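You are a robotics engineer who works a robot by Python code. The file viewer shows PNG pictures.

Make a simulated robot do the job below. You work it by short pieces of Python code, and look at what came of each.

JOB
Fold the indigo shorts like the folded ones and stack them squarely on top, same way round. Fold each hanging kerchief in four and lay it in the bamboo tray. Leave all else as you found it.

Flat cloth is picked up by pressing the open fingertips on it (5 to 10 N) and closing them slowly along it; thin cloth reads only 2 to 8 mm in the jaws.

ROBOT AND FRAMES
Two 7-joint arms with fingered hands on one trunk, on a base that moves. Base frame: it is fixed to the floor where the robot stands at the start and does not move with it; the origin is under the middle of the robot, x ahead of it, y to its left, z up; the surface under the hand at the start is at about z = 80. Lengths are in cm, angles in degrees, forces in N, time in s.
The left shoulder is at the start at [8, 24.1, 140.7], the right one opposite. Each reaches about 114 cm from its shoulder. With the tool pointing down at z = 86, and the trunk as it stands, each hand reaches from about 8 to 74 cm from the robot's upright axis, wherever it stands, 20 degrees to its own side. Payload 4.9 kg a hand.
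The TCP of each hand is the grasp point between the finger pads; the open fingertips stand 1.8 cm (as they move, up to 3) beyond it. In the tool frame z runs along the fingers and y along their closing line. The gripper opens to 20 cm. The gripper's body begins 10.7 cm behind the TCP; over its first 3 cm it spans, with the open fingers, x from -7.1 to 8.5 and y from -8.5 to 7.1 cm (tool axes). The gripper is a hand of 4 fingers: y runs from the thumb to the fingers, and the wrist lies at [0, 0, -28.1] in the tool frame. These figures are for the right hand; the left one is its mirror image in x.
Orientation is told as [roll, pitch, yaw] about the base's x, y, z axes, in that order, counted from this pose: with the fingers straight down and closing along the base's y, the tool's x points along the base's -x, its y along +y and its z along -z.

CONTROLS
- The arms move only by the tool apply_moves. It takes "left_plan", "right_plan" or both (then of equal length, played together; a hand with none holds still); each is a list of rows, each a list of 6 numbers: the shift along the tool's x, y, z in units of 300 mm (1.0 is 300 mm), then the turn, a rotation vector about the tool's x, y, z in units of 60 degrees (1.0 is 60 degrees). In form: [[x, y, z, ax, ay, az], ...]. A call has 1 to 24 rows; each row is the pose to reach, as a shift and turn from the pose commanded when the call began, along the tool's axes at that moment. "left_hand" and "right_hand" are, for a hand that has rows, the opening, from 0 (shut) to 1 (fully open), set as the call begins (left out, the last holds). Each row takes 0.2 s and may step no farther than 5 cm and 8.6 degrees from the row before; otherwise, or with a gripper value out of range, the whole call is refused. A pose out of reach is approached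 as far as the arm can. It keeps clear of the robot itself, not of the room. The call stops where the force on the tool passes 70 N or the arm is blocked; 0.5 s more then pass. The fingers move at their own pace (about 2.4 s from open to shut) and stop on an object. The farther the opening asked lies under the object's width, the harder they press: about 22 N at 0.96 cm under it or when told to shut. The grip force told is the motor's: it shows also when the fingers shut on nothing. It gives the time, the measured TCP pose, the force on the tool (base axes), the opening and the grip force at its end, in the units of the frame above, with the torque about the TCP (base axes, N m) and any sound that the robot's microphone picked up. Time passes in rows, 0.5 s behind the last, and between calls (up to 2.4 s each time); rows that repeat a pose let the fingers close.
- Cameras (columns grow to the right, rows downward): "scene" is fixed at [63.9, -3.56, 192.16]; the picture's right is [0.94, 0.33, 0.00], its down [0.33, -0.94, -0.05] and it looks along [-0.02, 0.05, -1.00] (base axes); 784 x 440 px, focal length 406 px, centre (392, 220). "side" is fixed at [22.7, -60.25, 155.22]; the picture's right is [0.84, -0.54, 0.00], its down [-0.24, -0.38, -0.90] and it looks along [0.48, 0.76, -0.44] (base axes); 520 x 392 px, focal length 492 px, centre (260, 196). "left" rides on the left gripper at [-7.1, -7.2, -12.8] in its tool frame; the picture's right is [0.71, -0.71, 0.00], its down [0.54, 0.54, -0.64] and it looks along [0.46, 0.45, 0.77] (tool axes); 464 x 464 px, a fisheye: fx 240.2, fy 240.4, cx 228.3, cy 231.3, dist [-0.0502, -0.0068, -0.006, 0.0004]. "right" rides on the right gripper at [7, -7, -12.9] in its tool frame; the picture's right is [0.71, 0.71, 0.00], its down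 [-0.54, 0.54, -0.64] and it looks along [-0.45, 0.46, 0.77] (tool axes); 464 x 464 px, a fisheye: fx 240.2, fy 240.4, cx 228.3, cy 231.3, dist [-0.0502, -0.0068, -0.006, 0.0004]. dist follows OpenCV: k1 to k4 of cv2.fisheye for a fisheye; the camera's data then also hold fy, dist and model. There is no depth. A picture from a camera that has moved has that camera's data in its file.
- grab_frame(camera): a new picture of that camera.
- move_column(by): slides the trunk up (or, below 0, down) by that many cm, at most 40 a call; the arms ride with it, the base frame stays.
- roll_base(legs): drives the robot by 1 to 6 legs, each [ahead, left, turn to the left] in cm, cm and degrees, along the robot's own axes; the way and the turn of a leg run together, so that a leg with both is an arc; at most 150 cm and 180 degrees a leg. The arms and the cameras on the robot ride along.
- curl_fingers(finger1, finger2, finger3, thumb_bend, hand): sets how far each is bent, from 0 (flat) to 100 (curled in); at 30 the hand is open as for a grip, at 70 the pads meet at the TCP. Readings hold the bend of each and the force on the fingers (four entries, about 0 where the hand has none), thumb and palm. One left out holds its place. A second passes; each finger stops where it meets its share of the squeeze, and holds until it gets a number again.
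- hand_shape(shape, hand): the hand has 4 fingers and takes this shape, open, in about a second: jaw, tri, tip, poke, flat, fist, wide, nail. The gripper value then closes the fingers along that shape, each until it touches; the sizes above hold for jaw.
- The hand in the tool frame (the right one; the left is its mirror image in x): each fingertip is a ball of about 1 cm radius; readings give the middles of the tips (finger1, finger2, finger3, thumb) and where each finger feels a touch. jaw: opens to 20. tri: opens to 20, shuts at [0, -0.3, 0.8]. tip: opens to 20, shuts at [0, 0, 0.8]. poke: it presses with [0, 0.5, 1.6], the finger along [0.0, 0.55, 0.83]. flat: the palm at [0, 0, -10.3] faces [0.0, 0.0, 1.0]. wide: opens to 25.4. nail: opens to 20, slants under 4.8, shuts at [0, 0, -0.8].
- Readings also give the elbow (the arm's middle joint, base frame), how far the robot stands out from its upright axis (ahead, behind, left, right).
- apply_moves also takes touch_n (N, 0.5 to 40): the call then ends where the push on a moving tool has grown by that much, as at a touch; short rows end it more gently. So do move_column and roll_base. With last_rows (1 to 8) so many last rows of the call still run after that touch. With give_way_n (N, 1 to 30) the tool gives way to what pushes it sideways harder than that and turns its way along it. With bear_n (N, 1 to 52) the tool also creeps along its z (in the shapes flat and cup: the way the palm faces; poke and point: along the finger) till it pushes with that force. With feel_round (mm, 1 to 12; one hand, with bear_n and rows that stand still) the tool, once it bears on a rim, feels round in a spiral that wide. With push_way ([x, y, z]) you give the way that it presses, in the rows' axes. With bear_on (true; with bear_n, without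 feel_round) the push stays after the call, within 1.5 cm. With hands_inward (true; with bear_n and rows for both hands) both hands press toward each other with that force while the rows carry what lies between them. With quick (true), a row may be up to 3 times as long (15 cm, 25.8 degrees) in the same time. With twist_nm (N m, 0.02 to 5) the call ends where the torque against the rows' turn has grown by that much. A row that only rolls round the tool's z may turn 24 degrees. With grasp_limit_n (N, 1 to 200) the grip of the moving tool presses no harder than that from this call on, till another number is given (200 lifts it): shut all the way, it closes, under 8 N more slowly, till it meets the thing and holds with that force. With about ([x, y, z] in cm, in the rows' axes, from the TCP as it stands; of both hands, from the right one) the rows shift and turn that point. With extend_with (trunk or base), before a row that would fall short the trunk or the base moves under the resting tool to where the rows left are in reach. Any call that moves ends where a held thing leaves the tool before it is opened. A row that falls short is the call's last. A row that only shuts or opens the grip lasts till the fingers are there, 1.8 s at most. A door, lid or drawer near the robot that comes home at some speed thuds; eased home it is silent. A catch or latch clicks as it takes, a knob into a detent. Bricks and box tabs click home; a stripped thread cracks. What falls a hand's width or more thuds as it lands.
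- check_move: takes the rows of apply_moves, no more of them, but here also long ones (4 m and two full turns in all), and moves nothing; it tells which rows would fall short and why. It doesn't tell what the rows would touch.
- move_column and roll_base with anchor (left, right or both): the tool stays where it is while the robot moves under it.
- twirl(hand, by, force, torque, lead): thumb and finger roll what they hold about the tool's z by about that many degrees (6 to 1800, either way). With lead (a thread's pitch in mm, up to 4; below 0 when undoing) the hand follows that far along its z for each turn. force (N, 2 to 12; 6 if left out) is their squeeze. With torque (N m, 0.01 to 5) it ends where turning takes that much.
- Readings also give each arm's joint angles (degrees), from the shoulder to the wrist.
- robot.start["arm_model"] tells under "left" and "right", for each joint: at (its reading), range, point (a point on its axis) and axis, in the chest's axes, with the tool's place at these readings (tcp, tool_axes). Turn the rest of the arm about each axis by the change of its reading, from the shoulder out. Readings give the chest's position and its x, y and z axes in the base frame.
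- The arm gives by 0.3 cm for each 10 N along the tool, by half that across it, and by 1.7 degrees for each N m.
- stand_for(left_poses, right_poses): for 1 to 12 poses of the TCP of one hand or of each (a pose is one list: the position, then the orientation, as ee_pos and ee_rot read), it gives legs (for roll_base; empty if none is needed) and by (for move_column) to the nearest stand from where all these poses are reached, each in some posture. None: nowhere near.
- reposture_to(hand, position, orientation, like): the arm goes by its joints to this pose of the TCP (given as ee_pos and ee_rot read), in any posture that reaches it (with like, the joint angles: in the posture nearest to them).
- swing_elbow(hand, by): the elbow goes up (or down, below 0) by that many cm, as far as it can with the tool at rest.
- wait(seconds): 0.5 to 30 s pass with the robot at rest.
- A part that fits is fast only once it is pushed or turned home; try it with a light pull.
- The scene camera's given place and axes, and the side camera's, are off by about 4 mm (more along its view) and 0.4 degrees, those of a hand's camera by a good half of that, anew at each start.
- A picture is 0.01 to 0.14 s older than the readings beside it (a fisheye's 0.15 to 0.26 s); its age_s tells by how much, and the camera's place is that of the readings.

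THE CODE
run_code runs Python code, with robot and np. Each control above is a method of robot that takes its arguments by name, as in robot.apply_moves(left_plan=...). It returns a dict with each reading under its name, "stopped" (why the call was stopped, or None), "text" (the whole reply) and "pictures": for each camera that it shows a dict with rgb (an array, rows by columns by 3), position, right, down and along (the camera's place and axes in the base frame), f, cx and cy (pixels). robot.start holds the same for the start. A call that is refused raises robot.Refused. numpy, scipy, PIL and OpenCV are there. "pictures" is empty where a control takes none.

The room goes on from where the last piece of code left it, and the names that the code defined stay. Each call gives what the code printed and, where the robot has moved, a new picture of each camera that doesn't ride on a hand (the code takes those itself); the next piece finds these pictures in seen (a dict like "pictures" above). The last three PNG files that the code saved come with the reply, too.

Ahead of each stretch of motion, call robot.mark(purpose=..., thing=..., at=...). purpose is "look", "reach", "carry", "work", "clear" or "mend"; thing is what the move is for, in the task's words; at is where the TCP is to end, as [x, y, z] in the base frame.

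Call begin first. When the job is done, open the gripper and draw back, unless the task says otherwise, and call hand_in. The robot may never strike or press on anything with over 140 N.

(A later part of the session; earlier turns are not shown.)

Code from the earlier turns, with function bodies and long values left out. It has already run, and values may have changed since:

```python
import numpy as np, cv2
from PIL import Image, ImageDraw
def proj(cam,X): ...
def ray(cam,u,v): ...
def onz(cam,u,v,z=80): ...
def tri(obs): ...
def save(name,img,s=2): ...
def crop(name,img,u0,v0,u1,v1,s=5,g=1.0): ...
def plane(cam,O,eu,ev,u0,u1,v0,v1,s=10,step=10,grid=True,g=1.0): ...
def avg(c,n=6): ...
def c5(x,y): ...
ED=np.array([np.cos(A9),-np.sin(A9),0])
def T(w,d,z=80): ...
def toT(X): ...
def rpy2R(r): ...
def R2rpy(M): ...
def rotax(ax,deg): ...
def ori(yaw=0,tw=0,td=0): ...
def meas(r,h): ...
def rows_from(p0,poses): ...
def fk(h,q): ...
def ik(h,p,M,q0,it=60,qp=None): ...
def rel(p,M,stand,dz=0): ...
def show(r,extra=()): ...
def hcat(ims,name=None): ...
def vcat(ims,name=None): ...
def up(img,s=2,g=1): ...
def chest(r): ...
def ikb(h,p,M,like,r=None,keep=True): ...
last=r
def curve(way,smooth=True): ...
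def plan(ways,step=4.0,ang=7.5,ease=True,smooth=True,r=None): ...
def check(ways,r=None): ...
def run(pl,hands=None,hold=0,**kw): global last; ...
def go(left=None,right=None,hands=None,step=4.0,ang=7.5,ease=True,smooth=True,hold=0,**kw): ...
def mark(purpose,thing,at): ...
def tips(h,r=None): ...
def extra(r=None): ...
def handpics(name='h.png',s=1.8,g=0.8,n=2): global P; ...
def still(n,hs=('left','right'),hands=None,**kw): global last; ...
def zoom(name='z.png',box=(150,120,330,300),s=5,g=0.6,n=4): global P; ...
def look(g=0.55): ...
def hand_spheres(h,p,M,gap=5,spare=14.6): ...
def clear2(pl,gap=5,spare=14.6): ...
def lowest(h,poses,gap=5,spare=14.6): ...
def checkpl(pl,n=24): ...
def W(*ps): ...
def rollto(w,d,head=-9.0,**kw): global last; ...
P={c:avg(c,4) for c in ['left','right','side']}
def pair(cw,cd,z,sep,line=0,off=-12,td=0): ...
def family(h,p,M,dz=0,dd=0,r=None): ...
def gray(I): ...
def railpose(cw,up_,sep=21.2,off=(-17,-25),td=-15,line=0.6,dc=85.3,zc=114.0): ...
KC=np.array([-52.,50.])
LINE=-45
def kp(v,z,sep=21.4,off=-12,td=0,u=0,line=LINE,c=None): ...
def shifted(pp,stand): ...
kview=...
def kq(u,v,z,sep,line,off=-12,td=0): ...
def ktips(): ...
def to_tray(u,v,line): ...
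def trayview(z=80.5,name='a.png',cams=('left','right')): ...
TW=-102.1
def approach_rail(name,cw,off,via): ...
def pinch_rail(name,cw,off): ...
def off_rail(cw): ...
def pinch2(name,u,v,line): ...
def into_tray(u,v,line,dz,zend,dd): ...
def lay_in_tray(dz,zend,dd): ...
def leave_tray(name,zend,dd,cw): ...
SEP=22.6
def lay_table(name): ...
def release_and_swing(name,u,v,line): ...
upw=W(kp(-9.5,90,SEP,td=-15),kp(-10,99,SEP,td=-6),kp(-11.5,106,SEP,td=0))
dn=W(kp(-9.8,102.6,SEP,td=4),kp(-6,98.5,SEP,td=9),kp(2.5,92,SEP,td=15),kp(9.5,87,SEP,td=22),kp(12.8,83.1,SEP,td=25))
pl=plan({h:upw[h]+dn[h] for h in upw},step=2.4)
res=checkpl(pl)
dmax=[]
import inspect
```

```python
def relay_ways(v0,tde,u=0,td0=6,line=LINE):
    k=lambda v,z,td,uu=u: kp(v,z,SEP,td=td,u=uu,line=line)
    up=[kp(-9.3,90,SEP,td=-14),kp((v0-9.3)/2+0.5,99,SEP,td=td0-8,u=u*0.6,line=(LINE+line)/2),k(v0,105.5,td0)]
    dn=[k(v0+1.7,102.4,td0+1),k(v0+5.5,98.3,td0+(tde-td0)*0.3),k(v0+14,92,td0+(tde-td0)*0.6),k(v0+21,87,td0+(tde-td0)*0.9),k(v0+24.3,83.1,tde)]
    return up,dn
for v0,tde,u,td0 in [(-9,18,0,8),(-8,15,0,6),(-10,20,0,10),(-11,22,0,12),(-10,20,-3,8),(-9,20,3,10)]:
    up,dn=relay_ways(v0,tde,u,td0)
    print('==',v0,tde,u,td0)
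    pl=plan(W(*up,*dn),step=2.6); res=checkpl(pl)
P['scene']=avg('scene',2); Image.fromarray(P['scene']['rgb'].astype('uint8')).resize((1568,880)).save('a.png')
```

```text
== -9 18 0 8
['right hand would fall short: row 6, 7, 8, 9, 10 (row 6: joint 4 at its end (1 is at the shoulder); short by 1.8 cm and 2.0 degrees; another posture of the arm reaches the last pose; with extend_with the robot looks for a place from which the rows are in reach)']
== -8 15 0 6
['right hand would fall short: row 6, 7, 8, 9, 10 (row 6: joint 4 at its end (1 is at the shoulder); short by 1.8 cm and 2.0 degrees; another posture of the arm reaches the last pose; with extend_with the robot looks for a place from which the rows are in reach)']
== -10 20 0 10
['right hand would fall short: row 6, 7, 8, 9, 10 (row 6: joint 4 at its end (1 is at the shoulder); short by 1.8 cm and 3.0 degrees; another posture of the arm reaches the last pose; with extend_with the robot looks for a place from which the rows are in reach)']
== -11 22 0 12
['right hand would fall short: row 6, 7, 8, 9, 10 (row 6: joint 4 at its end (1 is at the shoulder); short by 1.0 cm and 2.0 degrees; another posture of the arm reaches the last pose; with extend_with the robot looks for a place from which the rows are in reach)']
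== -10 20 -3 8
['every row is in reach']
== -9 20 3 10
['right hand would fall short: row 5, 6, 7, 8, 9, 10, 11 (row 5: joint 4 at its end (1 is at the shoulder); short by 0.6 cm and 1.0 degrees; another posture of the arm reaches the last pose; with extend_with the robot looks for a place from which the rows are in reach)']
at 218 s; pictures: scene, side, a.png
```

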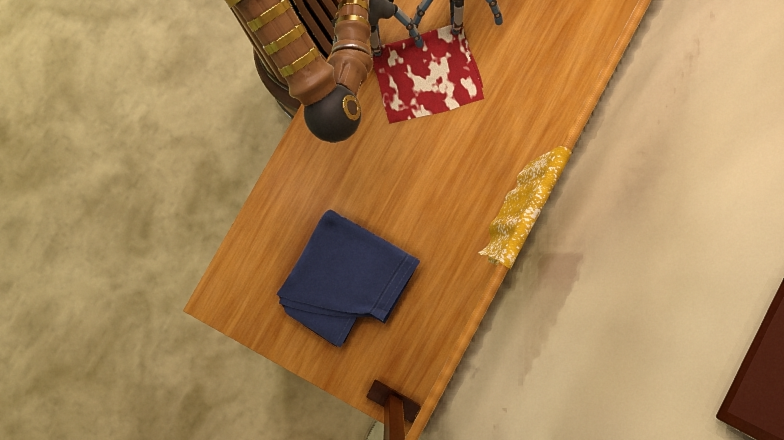

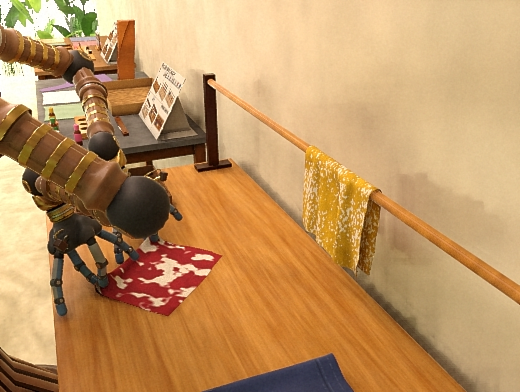

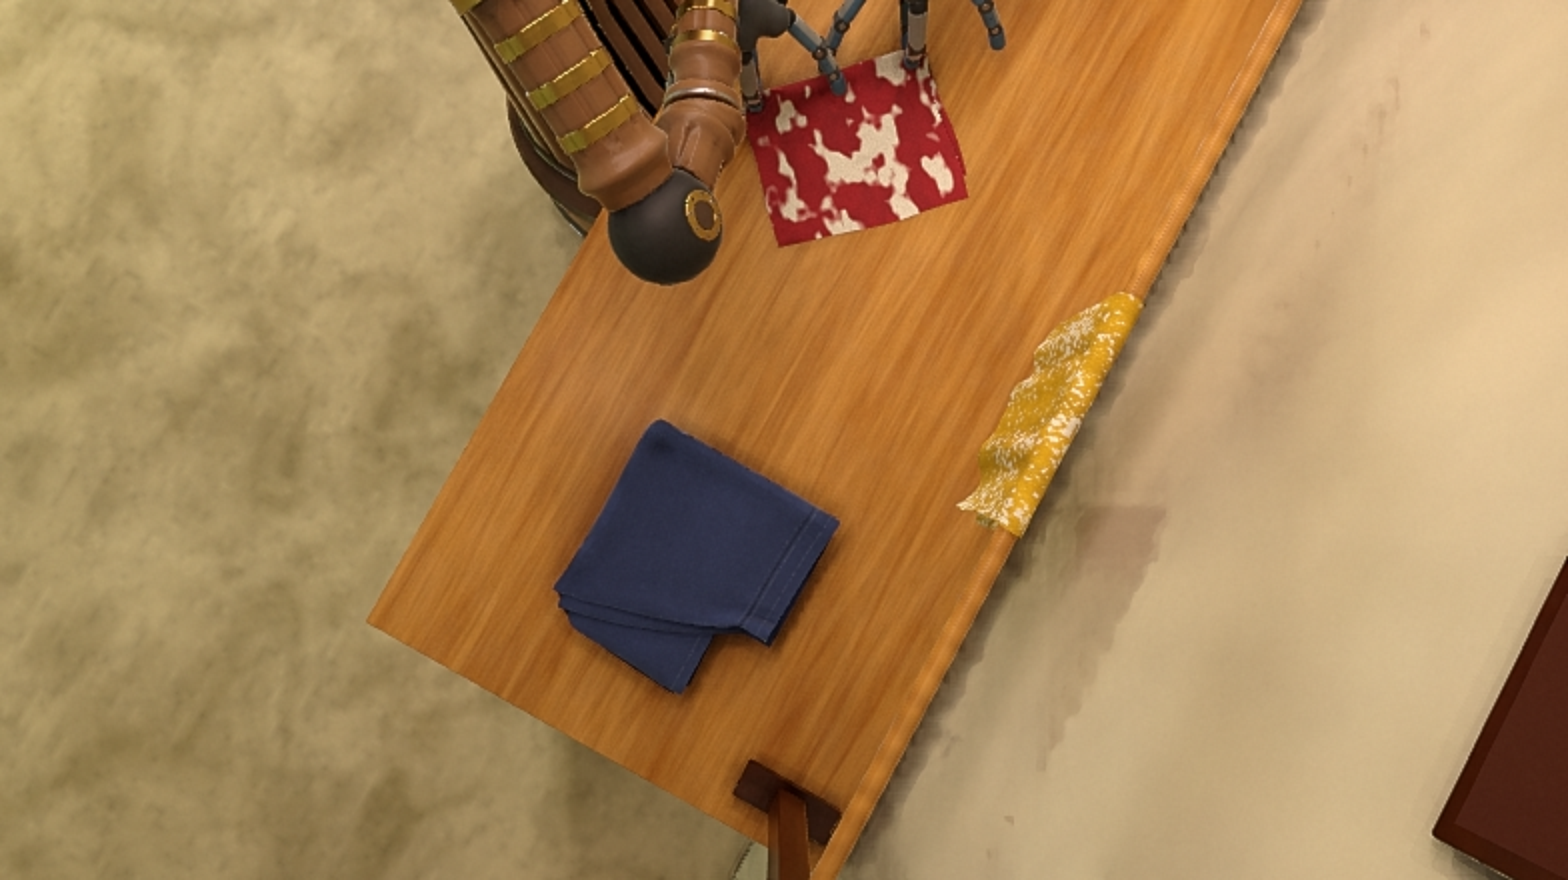

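```python
def relay_ways(v0,tde,u=0,td0=6,line=LINE):
    k=lambda v,z,td,uu=u: kp(v,z,SEP,td=td,u=uu,line=line)
    up=[kp(-9.8,90,SEP,td=-15,u=u*0.1),kp((v0-10)/2,99.5,SEP,td=td0-9,u=u*0.6),k(v0,105.8,td0)]
    dn=[k(v0+1.7,102.6,td0+2),k(v0+5.5,98.3,td0+(tde-td0)*0.35),k(v0+14,92,td0+(tde-td0)*0.6),k(v0+21,87,td0+(tde-td0)*0.9),k(v0+24.3,83.1,tde)]
    return up,dn
pl=plan(W(*relay_ways(-17,22,-6,3)[0]),step=2.6)
print(type(pl), {k:type(v) for k,v in pl.items()} if isinstance(pl,dict) else len(pl))
print(hand_spheres('left',*kp(0,90)['left'])[:3] if not isinstance(hand_spheres('left',*kp(0,90)['left']),tuple) else [np.shape(x) for x in hand_spheres('left',*kp(0,90)['left'])])
for v0,tde,u,td0 in [(-17,25,-6,2),(-16,25,-7,2),(-15,25,-7,3),(-17,24,-8,0)]:
    up,dn=relay_ways(v0,tde,u,td0)
    print('==',v0,tde,u,td0)
    vc=v0+24.3-10
    rest=[kp(v0+24.8,86.5,SEP,td=19,u=u),kq(u-0.3,vc+8,89,20.8,-22,-13,8),kq(u-0.6,vc+3,88.5,19,18,-12,2),kq(u-0.5,vc,85.5,18,46),kq(u-0.5,vc,81.9,18,46)]
    pl=plan(W(*up,*dn),step=2.6); res=checkpl(pl)
    pl=plan(W(*up,*dn,*rest),step=3.6); res=checkpl(pl); print(clear2(pl,1).min())
    p,M=dn[-1]['left']; print('left wrist',toT(p+M@np.array([0,0,-28.1])))
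```

```text
<class 'dict'> {'left': <class 'list'>, 'right': <class 'list'>}
[(56, 3), (56,)]
== -17 25 -6 2
['every row is in reach']
['every row is in reach']
0.5
left wrist [-50.67  75.79 108.57]
== -16 25 -7 2
['every row is in reach']
['every row is in reach']
0.5
left wrist [-50.67  77.21 108.57]
== -15 25 -7 3
['every row is in reach']
['every row is in reach']
0.5
left wrist [-49.97  77.91 108.57]
== -17 24 -8 0
['every row is in reach']
['every row is in reach']
0.5
left wrist [-52.4   76.89 108.77]
at 218 s; pictures: scene, side
```

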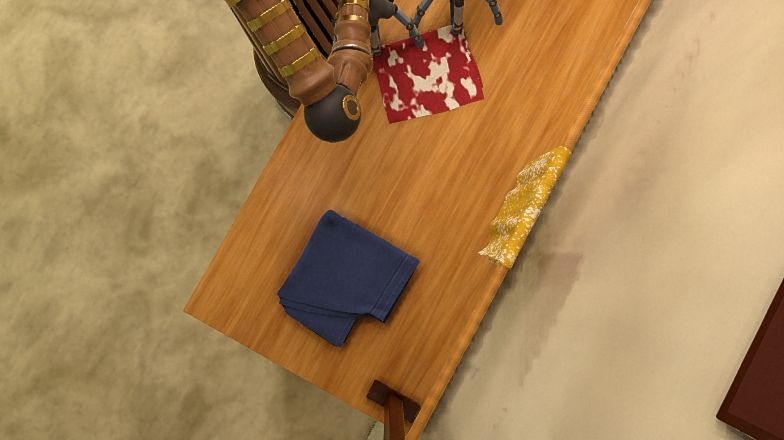

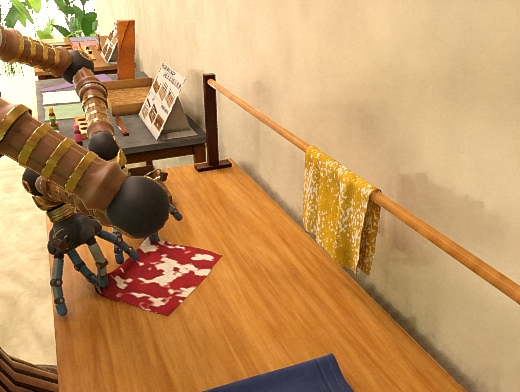

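```python
up,dn=relay_ways(-17,24,-6,2)
for h in ('left','right'): print(h,lowest(h,[dn[-1][h]],1), lowest(h,[kp(-10.3,83.1,SEP,td=-25)[h]],1))
pl=plan(W(*up),step=2.8); res=checkpl(pl); assert 'every row is in reach' in res['text']
mark('mend','red kerchief',dn[-1]['right'][0])
r=run(pl); show(r)
P['side']=avg('side',2); crop('a.png',P['side']['rgb'],20,130,220,330,5,g=0.7)
handpics(g=0.7,n=1)
```

```text
left [80.8] [80.8]
right [80.8] [80.8]
['every row is in reach']
t 220.9 stopped None
  left [-76.2   50.26 105.83] rot [2.1, 0.3, 23.8] F [1.0, -1.2, 1.4] gap 0.49 grip 5.3
  right [-60.23  34.37 105.8 ] rot [2.0, 0.7, 23.9] F [0.9, 1.6, -0.4] gap 0.6 grip 11.4
Traceback (most recent call last):
  File "code71", line 7, in <module>
    handpics(g=0.7,n=1)
    ~~~~~~~~^^^^^^^^^^^
TypeError: 'list' object is not callable
at 221 s; pictures: scene, side, a.png
```

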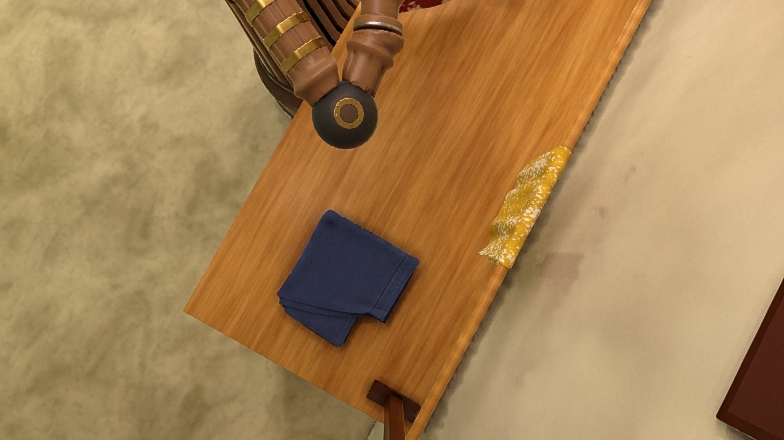

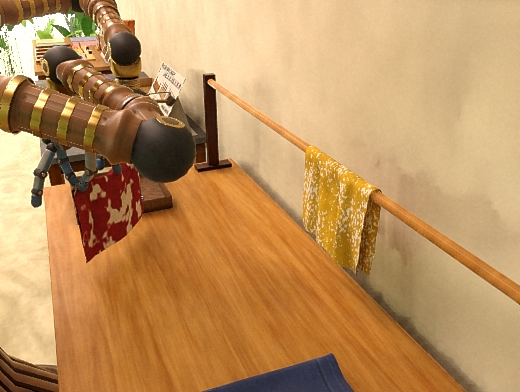

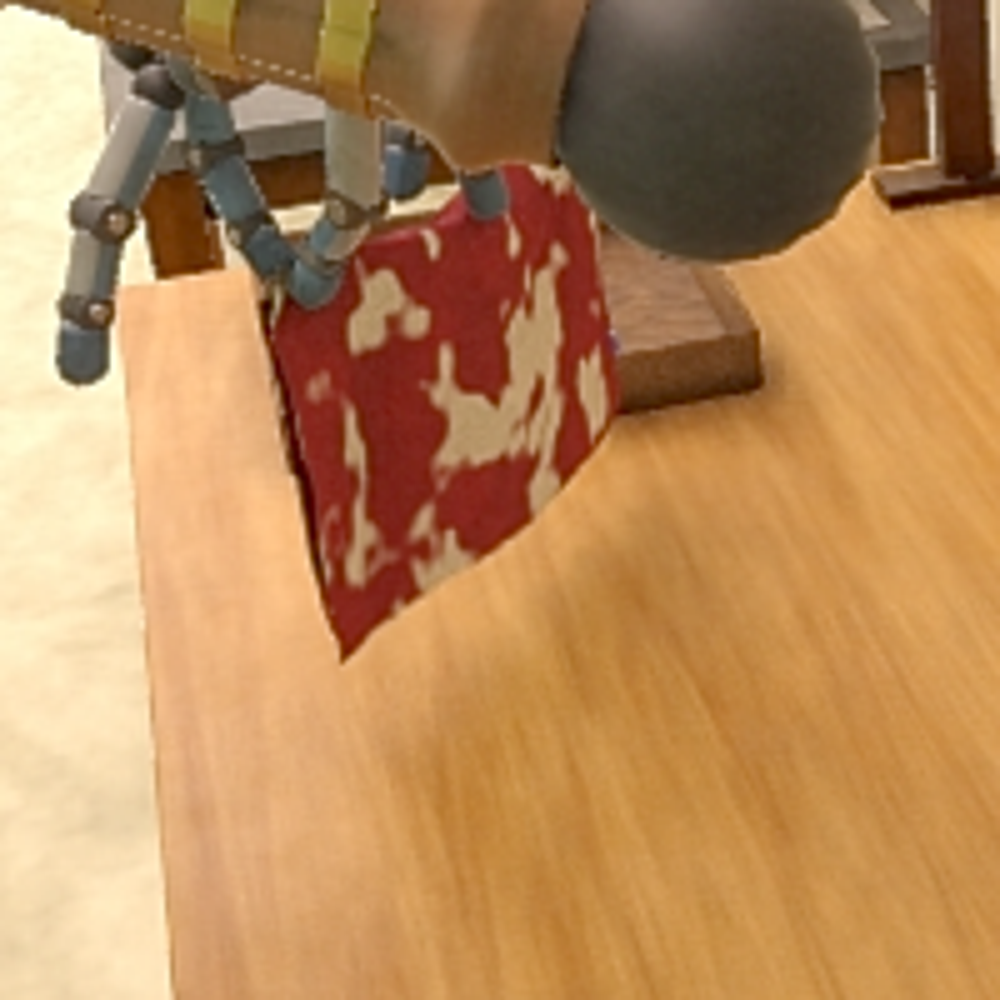

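```python
import dis, types
UPW,DNW=up,dn
def gl(fn):
    out=set()
    def walk(c):
        for i in dis.get_instructions(c):
            if i.opname in('LOAD_GLOBAL',): out.add(i.argval)
        for k in c.co_consts:
            if isinstance(k,types.CodeType): walk(k)
    walk(fn.__code__); return out
for nm,fn in list(globals().items()):
    if isinstance(fn,types.FunctionType) and fn.__globals__ is globals():
        g=gl(fn)&{'up','dn','f','n','k','p','M','rest','vc','u','v0','tde','h','td0','res','pl','r'}
        if g: print(nm,g)
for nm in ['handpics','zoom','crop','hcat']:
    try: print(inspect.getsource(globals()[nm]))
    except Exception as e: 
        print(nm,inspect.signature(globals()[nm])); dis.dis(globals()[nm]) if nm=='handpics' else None
```

```text
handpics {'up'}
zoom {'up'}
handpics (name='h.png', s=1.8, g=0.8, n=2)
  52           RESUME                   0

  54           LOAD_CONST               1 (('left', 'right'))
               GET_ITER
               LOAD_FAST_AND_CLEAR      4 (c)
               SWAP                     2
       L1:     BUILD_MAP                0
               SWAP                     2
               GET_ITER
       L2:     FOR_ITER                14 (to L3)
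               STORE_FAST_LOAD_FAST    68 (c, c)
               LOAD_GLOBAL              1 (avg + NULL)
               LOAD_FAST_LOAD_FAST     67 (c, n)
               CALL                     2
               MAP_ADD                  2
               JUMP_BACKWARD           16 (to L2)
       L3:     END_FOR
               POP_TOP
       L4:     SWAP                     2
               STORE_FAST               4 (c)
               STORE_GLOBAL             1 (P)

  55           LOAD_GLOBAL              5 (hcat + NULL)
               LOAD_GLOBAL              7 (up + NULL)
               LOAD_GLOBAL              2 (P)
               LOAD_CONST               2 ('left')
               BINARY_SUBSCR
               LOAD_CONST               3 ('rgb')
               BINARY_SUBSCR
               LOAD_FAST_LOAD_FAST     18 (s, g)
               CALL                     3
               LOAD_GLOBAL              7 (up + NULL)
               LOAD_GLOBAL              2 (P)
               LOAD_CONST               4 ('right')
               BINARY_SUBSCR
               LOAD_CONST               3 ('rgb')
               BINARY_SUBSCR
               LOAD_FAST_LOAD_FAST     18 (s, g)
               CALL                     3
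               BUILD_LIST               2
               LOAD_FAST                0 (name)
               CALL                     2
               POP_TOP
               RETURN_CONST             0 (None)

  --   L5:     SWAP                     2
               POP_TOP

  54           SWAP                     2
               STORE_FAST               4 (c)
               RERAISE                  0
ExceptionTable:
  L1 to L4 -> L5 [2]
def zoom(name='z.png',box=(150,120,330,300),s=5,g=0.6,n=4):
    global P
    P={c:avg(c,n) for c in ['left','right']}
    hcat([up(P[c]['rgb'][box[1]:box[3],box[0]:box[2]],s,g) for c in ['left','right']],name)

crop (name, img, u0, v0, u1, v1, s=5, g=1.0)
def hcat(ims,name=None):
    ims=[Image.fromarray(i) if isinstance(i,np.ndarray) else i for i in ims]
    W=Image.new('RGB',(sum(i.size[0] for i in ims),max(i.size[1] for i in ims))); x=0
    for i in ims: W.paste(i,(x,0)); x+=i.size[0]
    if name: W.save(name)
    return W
at 221 s; pictures: none, as the robot has not moved
```

```python
def up(img,s=2,g=1.0):
    a=(255*(np.clip(np.asarray(img,float),0,255)/255)**g).astype('uint8')
    return Image.fromarray(a).resize((int(a.shape[1]*s),int(a.shape[0]*s)),Image.BICUBIC)
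pl=plan(W(*DNW),step=2.4); res=checkpl(pl); assert 'every row is in reach' in res['text']
mark('work','red kerchief',DNW[-1]['right'][0])
r=run(pl); show(r); handpics(g=0.7,n=2)
def kcen(u,v):
    a=np.radians(LINE); return KC+v*np.array([-np.sin(a),np.cos(a)])+u*np.array([np.cos(a),np.sin(a)])
kview(c=kcen(-6,-3))
```

```text
['every row is in reach']
t 227.6 stopped None
  left [-59.    67.46  83.02] rot [23.4, 5.1, 25.4] F [0.3, 0.7, -1.4] gap 0.26 grip 5.2
  right [-43.07  51.4   83.04] rot [23.5, 4.4, 25.2] F [1.5, 2.8, -0.2] gap 0.57 grip 11.7
at 228 s; pictures: scene, side, h.png, a.png
```

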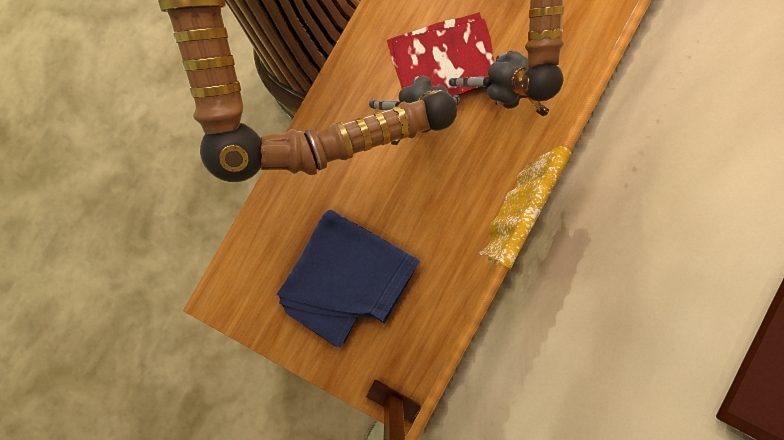

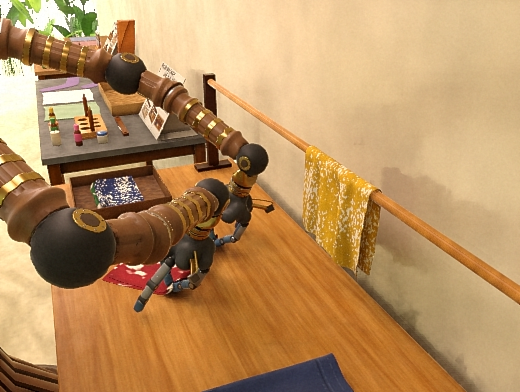

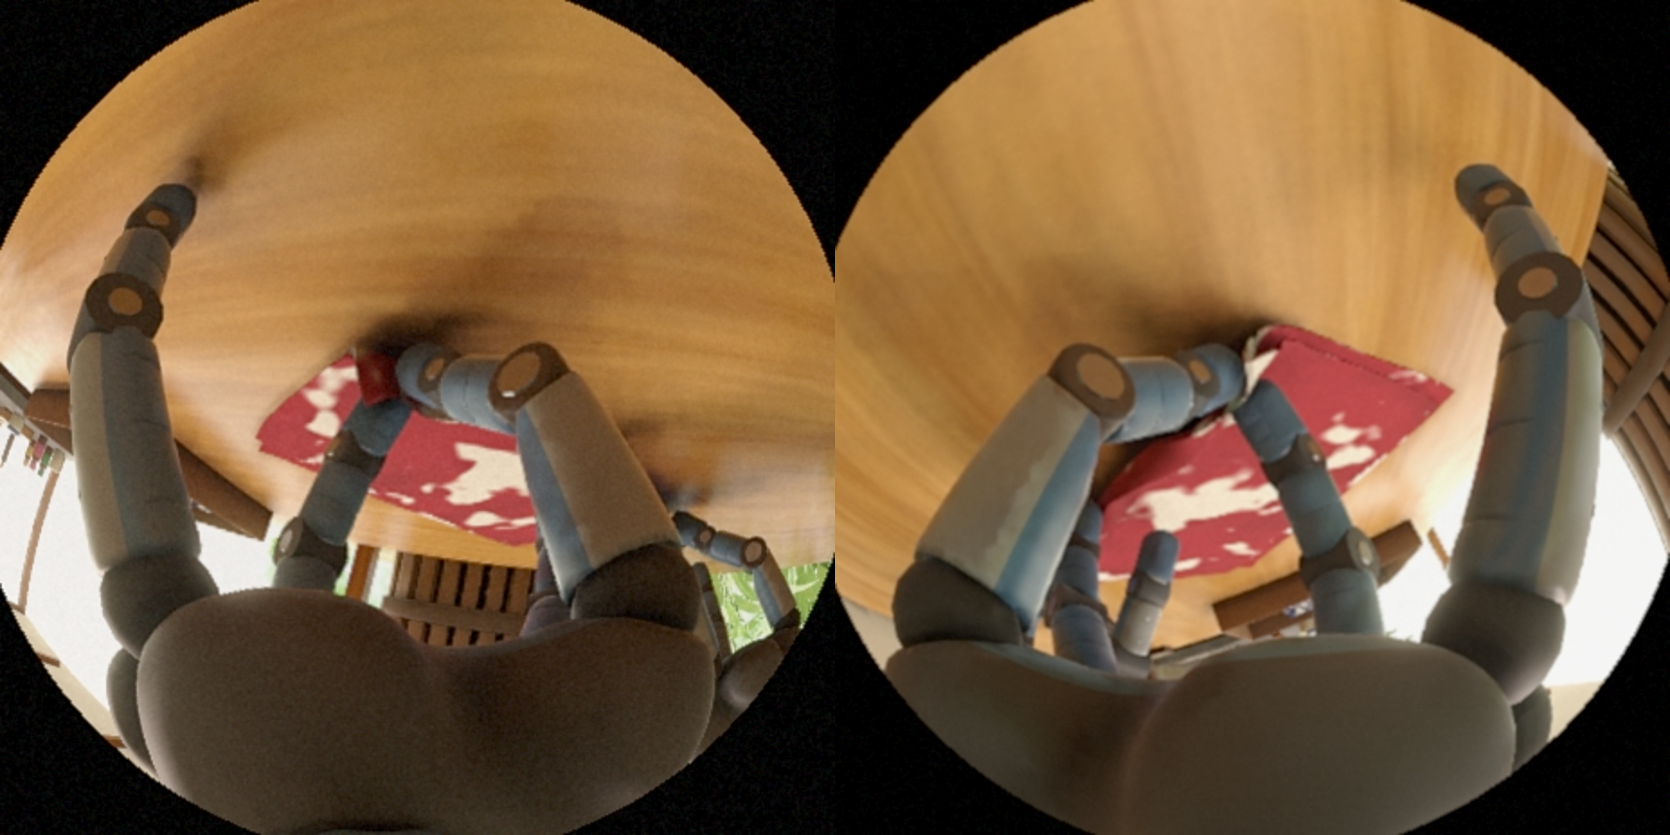

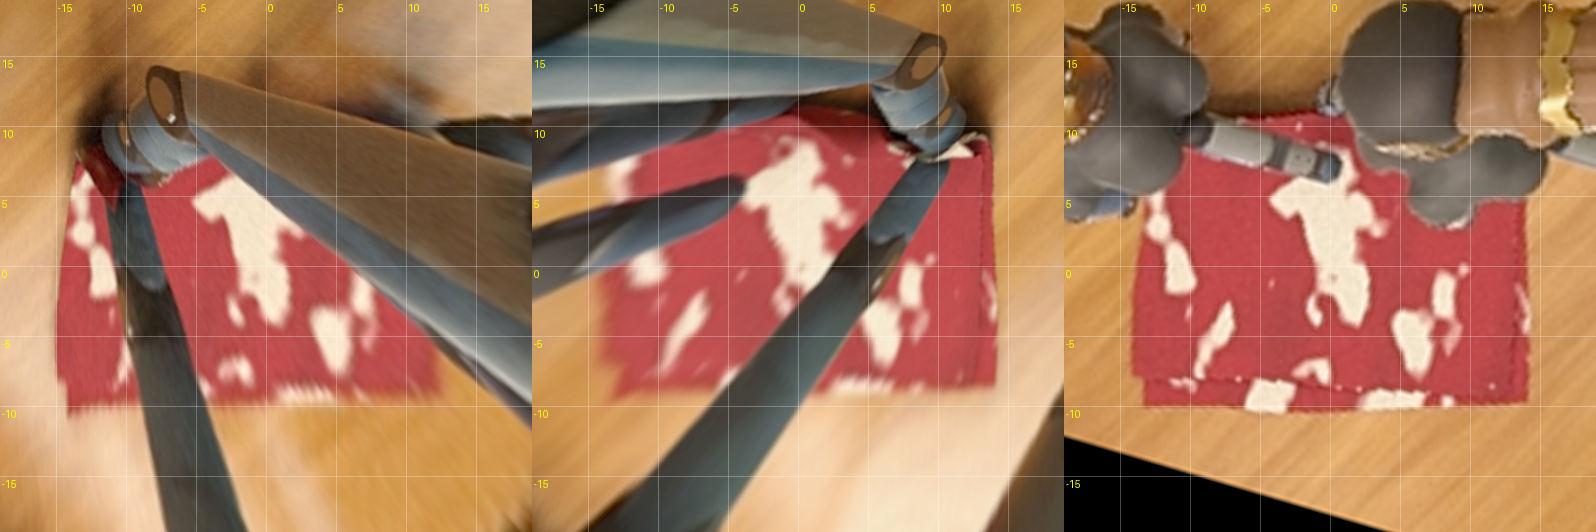

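```python
for sep,off in [(18,-12),(17,-12),(17,-14),(16.6,-15),(16.6,-16)]:
    pp=kq(-6.2,-1.3,82,sep,46,off)
    print(sep,off,clear2({h:[pp[h]] for h in pp},5),clear2({h:[pp[h]] for h in pp},0.5,11.5))
u0=-6; vf=7.3; vc=-1.3
ways=W(kp(vf+0.7,86.5,SEP,td=18,u=u0),kq(u0,vf-2.3,89,20.8,-22,-14,8),kq(u0-0.2,vc+2.5,88.5,18.6,18,-14,2),kq(u0-0.2,vc,85.5,17,46,-14))
pl=plan({h:[kp(vf+0.2,83.6,SEP,td=23,u=u0)[h]]+ways[h] for h in ways}); res=checkpl(pl); print(clear2(pl,3.6))
```

```text
18 -12 [1.] [1.2]
17 -12 [0.2] [0.9]
17 -14 [-0.1] [1.5]
16.6 -15 [-0.6] [1.7]
16.6 -16 [-0.7] [2.]
['every row is in reach']
[ 2.3  1.5  1.   1.8  2.4  1.9  1.8  1.9  1.5  1.3  1.   0.6  0.3 -0.1
 -0.2]
at 228 s; pictures: scene, side
```

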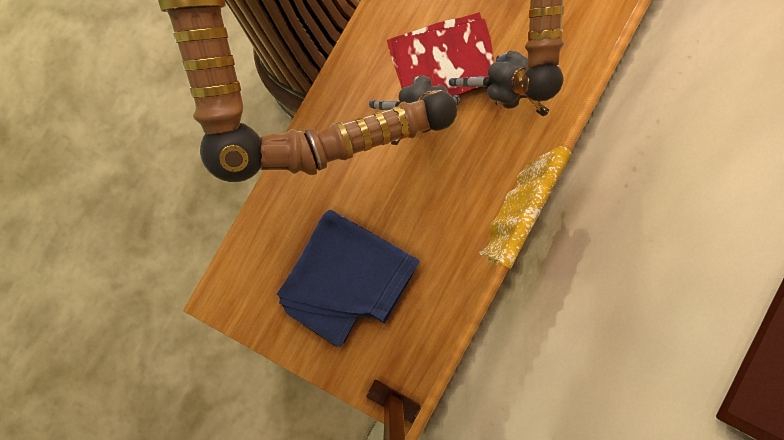

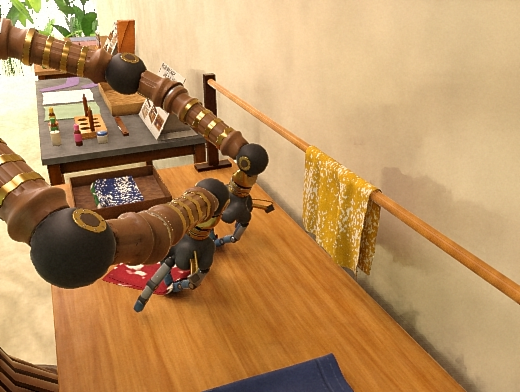

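```python
for sep in (18,17.5,17.2,17):
    out=[]
    for off in (-8,-9,-10,-11,-12,-14):
        pp=kq(-6.2,-1.3,82,sep,46,off); q={h:[pp[h]] for h in pp}
        out.append((off,float(clear2(q,3.6)[0]),float(clear2(q,2,13.5)[0]),float(clear2(q,0.5,11.5)[0])))
    print(sep,out)
print(last['left_fingertips'] if 'left_fingertips' in last else [k for k in last.keys()])
```

```text
18 [(-8, -0.1, -0.1, 0.0), (-9, 0.2, 0.2, 0.3), (-10, 0.5, 0.5, 0.6), (-11, 0.8, 0.9, 0.9), (-12, 0.9, 1.2, 1.2), (-14, 0.6, 1.8, 1.9)]
17.5 [(-8, -0.3, -0.1, -0.0), (-9, 0.0, 0.2, 0.3), (-10, 0.3, 0.5, 0.6), (-11, 0.6, 0.7, 0.8), (-12, 0.5, 1.0, 1.1), (-14, 0.2, 1.4, 1.7)]
17.2 [(-8, -0.3, -0.2, -0.1), (-9, -0.0, 0.1, 0.2), (-10, 0.3, 0.3, 0.4), (-11, 0.3, 0.6, 0.7), (-12, 0.2, 0.9, 1.0), (-14, -0.1, 1.1, 1.6)]
17 [(-8, -0.3, -0.3, -0.2), (-9, -0.0, -0.0, 0.1), (-10, 0.3, 0.3, 0.4), (-11, 0.2, 0.6, 0.7), (-12, 0.0, 0.8, 0.9), (-14, -0.2, 0.9, 1.5)]
[[-11.44, 0.03, 0.67], [-0.04, 0.83, 0.64], [11.56, -0.02, 0.57], [0.07, -1.03, 0.84]]
at 228 s; pictures: none, as the robot has not moved
```

```python
u0=-6; vf=7.3; vc=-1.2
mark('clear','red kerchief',kp(vf+0.7,86.5,SEP,td=18,u=u0)['right'][0])
go(**W(kp(vf+0.2,83.6,SEP,td=23,u=u0)),hands=dict(left=0.17,right=0.17),hold=1)
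mark('reach','red kerchief',kq(u0-0.4,vc,82,17.6,46)['right'][0])
ways=W(kp(vf+0.7,86.5,SEP,td=18,u=u0),kq(u0,vf-2.3,89,20.8,-22,-13,8),kq(u0-0.2,vc+2.5,88.5,18.8,18,-12,2),kq(u0-0.4,vc,85.5,17.6,46,-12))
pl=plan(ways); res=checkpl(pl); assert 'every row is in reach' in res['text']; print(clear2(pl,3.4).min())
r=run(pl); show(r); handpics(g=0.7,n=2); kview(c=kcen(-5,0)); ktips()
```

```text
['every row is in reach']
0.5
t 233.2 stopped None
  left [-63.54  47.21  85.45] rot [-0.1, 0.3, 115.0] F [2.7, -0.9, 2.2] gap 3.28 grip 0.1
  right [-51.29  60.07  85.55] rot [-0.2, -0.2, 115.2] F [3.5, 4.6, -2.2] gap 3.41 grip 0.0
left [[-3.6, -10.6], [-8.7, -9.6]]
right [[-4.0, 7.1], [-9.3, 8.2]]
at 233 s; pictures: scene, side, h.png, a.png
```

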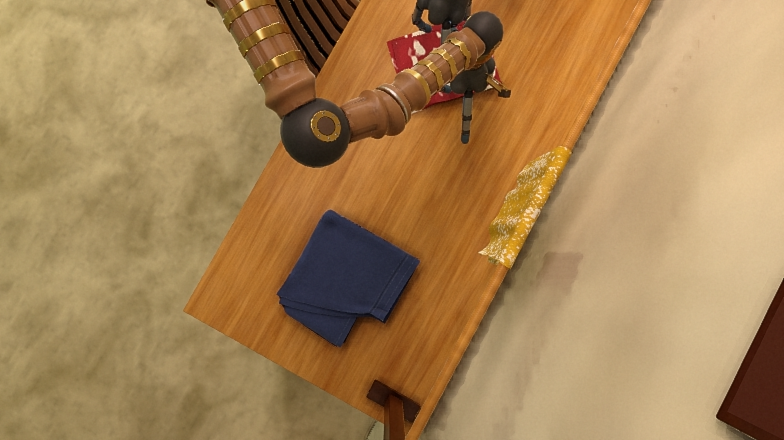

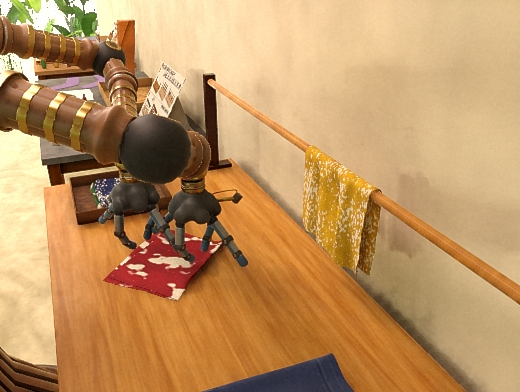

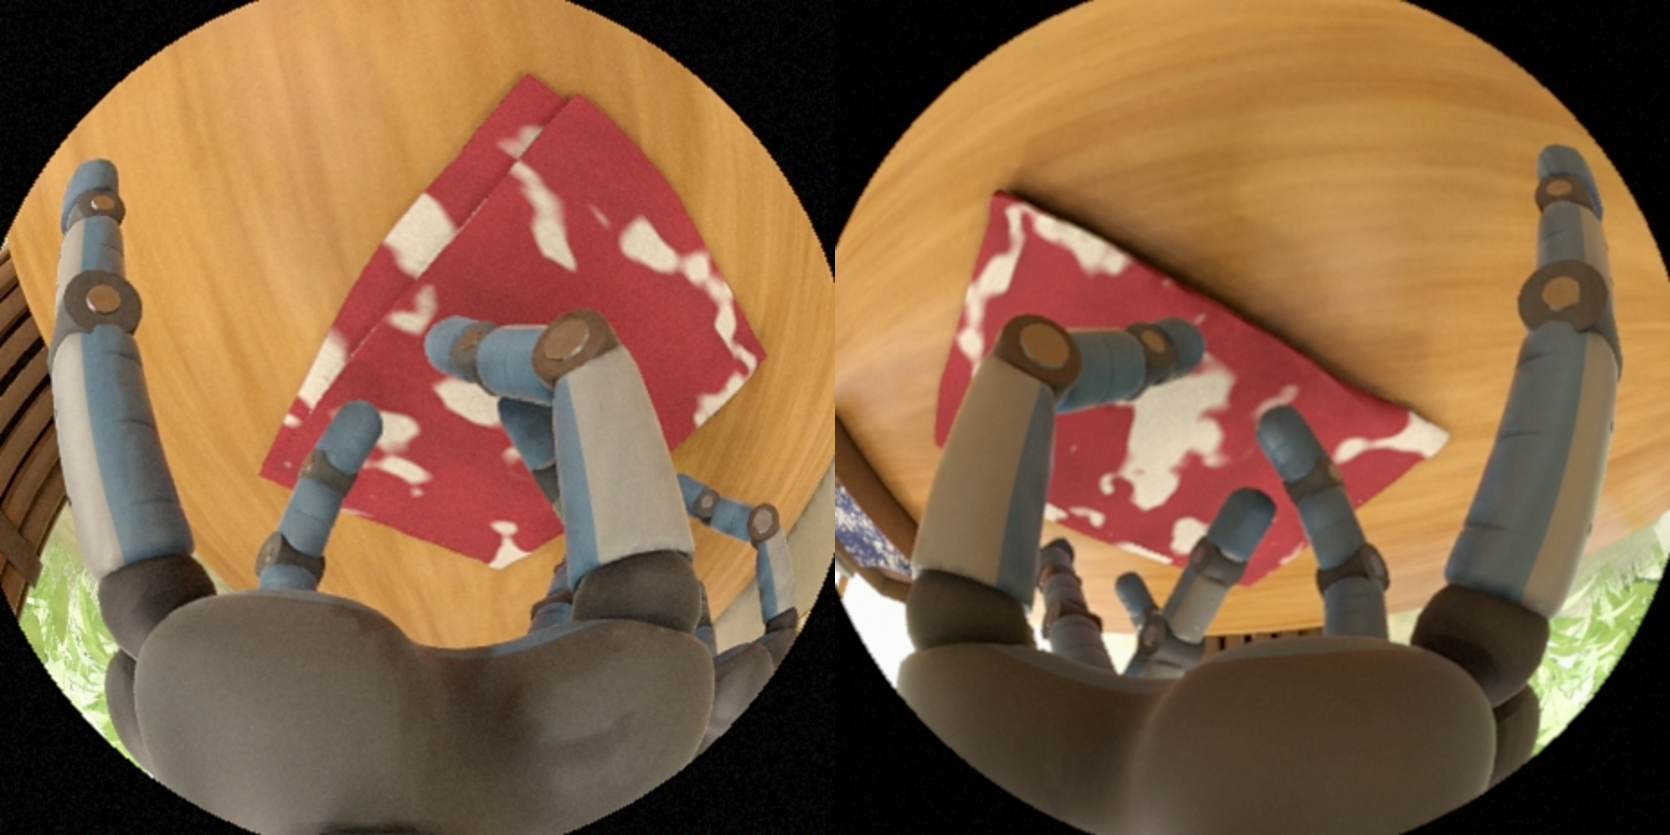

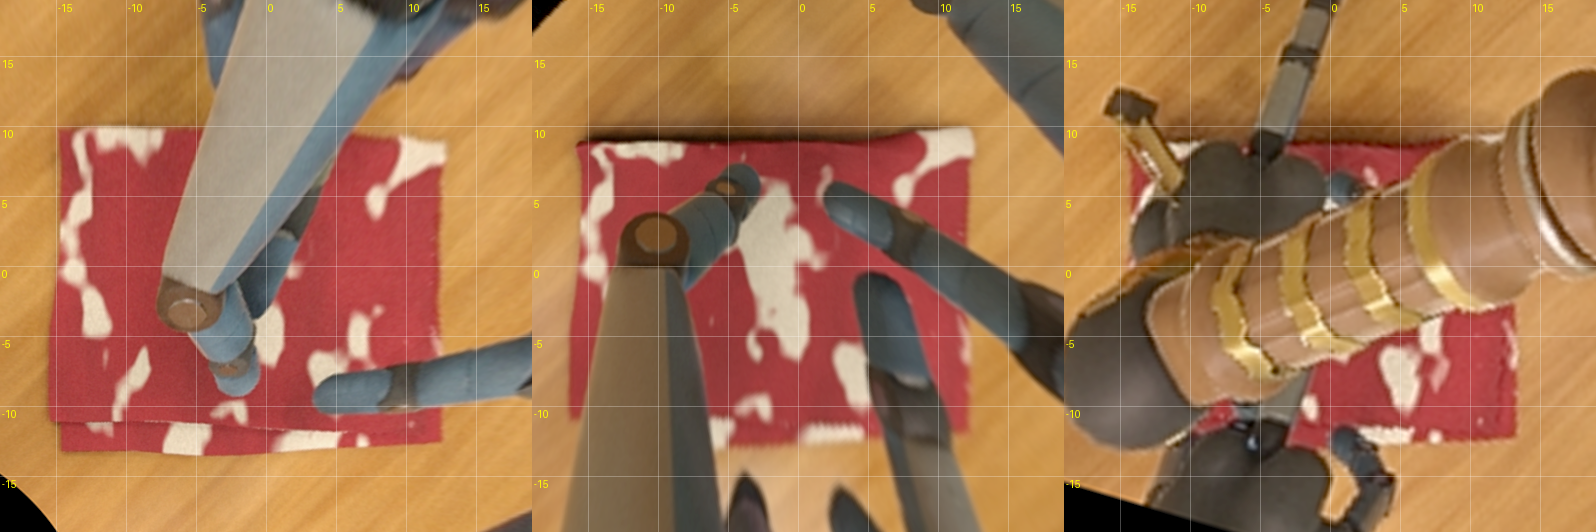

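```python
S2=17.6
def pinch2(name,u,v,line):
    r=go(**W(kq(u,v,82.9,S2,line),kq(u,v,81.82,S2,line)),step=0.9,hold=1); show(r)
    if max(r['left_ee_pos'][2],r['right_ee_pos'][2])>82.3: print('NOT DOWN'); return r
    mark('work',name,kq(u,v,82,S2,line)['right'][0])
    r=still(7,hands=dict(left=0,right=0),bear_n=7,grasp_limit_n=10); show(r,['fingertips'])
    mark('carry',name,T(-93,41.4,85))
    r=go(**W(kq(u,v,88,S2+0.2,line)),step=1.5); show(r)
    zoom(box=(90,60,390,360),s=2.7,g=0.7,n=2)
    P['side']=avg('side',2); crop('a.png',P['side']['rgb'],70,190,270,330,6,g=0.7)
    return r
r=pinch2('red kerchief',-6.85,-1.25,45)
```

```text
t 234.7 stopped None
  left [-63.95  47.79  82.03] rot [0.1, 0.2, 113.9] F [1.5, 0.1, 8.6] gap 3.38 grip 0.1
  right [-51.5   60.09  82.05] rot [0.2, 0.1, 113.8] F [2.2, 4.5, 3.9] gap 3.46 grip 0.0
t 236.8 stopped None
  left [-63.91  47.82  82.15] rot [0.1, 0.2, 113.9] F [1.7, -2.8, 9.7] gap 0.0 grip 9.8
       fingertips [[-14.12, 0.02, -0.78], [0.05, 0.97, 0.92], [14.0, -0.03, -0.78], [-0.02, -0.92, 0.9]]
  right [-51.59  60.15  81.98] rot [0.0, 0.0, 113.8] F [3.2, 6.8, 6.0] gap 0.36 grip 10.0
       fingertips [[12.77, -0.01, 0.01], [0.01, 1.09, 0.77], [-12.75, -0.02, -0.04], [0.05, -0.88, 0.77]]
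t 238.5 stopped None
  left [-64.    47.66  87.85] rot [0.0, -0.3, 114.0] F [4.5, -2.6, 2.2] gap 0.0 grip 9.7
  right [-51.38  60.23  87.69] rot [0.0, 0.0, 113.8] F [1.1, 6.9, -2.3] gap 0.31 grip 9.5
at 239 s; pictures: scene, side, z.png, a.png
```

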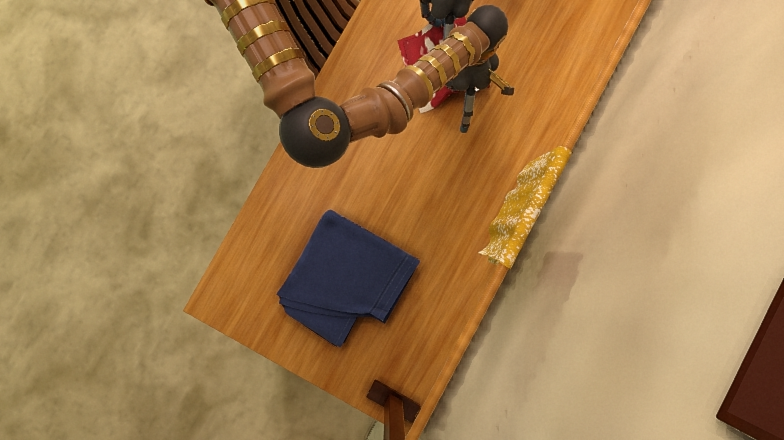

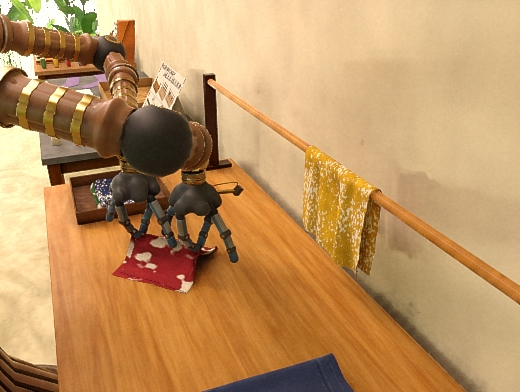

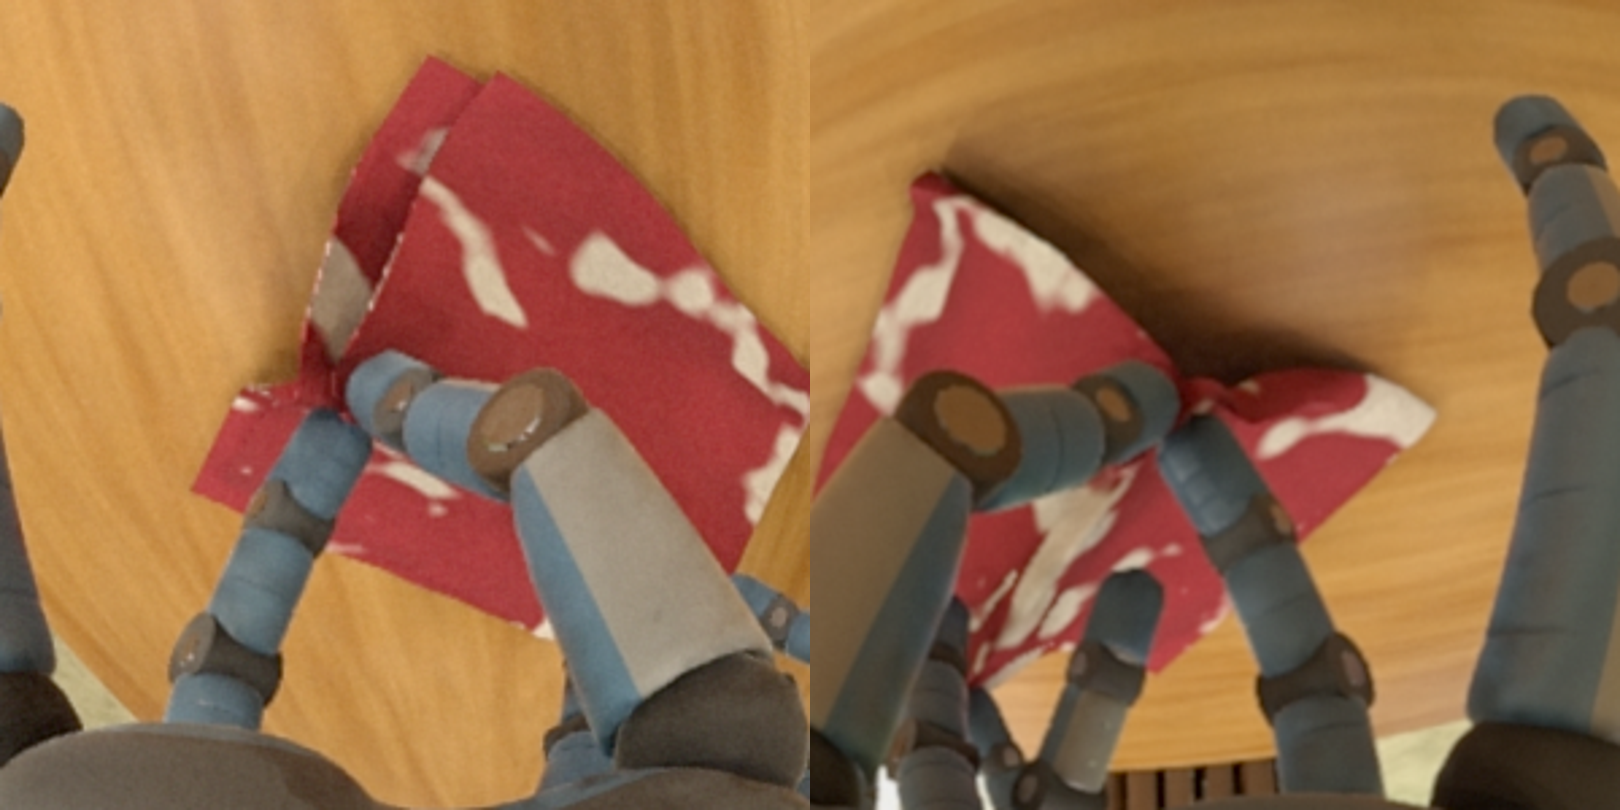

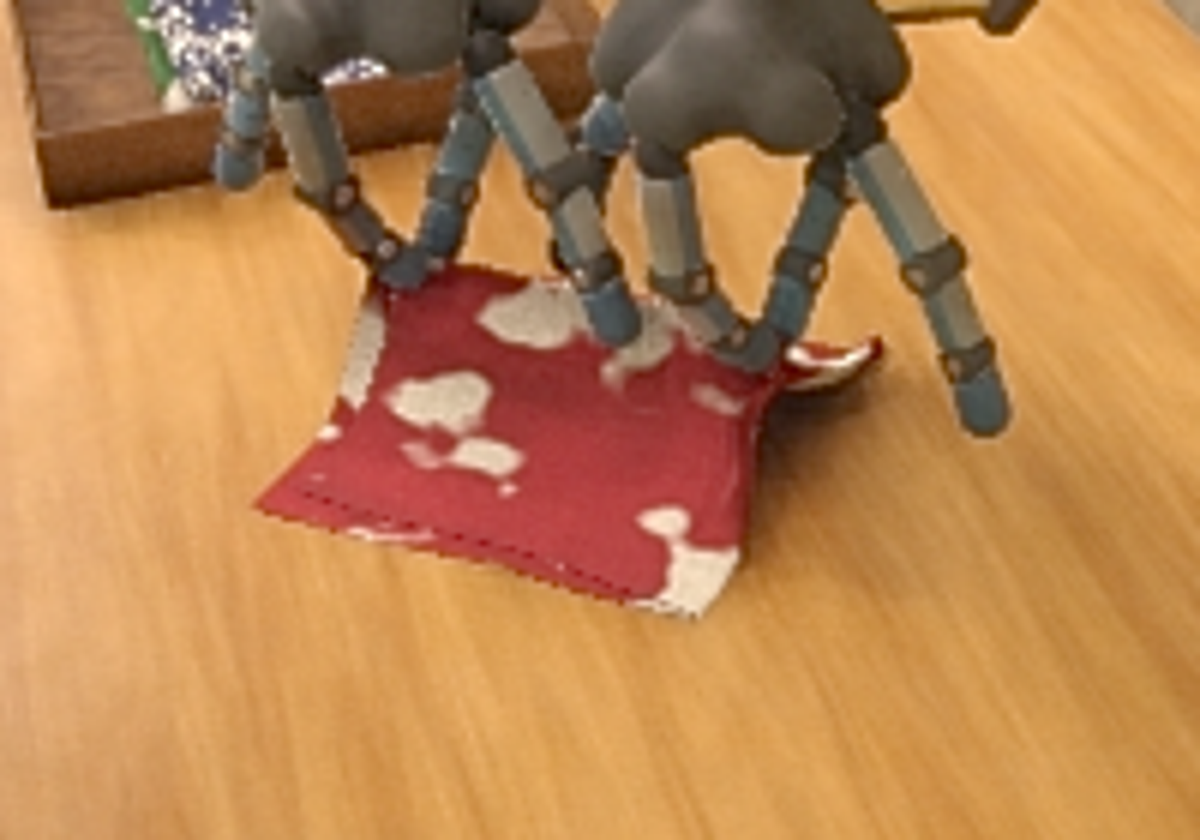

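```python
def into_tray(u,v,line,dz,zend,dd):
    c=kcen(u,v); mid=c+(np.array([-85,55.5])-c)*0.3
    ways=W(kq(u,v,97,S2+0.3,line-3),pair(mid[0],mid[1],102.5,S2+0.4,32),pair(-85,55.5,102.7,S2+0.4,12),pair(TW,57.6+dd*0.5,99.5+dz*0.5,S2+0.4,0))
    pl=plan(ways,step=3.6); res=checkpl(pl); assert 'every row is in reach' in res['text']
    r=run(pl); show(r); handpics('h0.png',g=0.7,n=1)
    return r
r=into_tray(-6.85,-1.25,45,1.1,85.4,0.9)
P['side']=avg('side',2); crop('a.png',P['side']['rgb'],40,110,200,240,7,g=0.7)
```

```text
['every row is in reach']
t 243.4 stopped None
  left [-111.11   58.06   99.98] rot [0.0, -0.3, 69.2] F [2.2, -1.8, 1.4] gap 0.0 grip 10.0
  right [-93.18  57.85  99.89] rot [0.1, 0.2, 69.3] F [2.1, 6.1, -0.2] gap 0.31 grip 9.6
at 244 s; pictures: scene, side, h0.png, a.png
```

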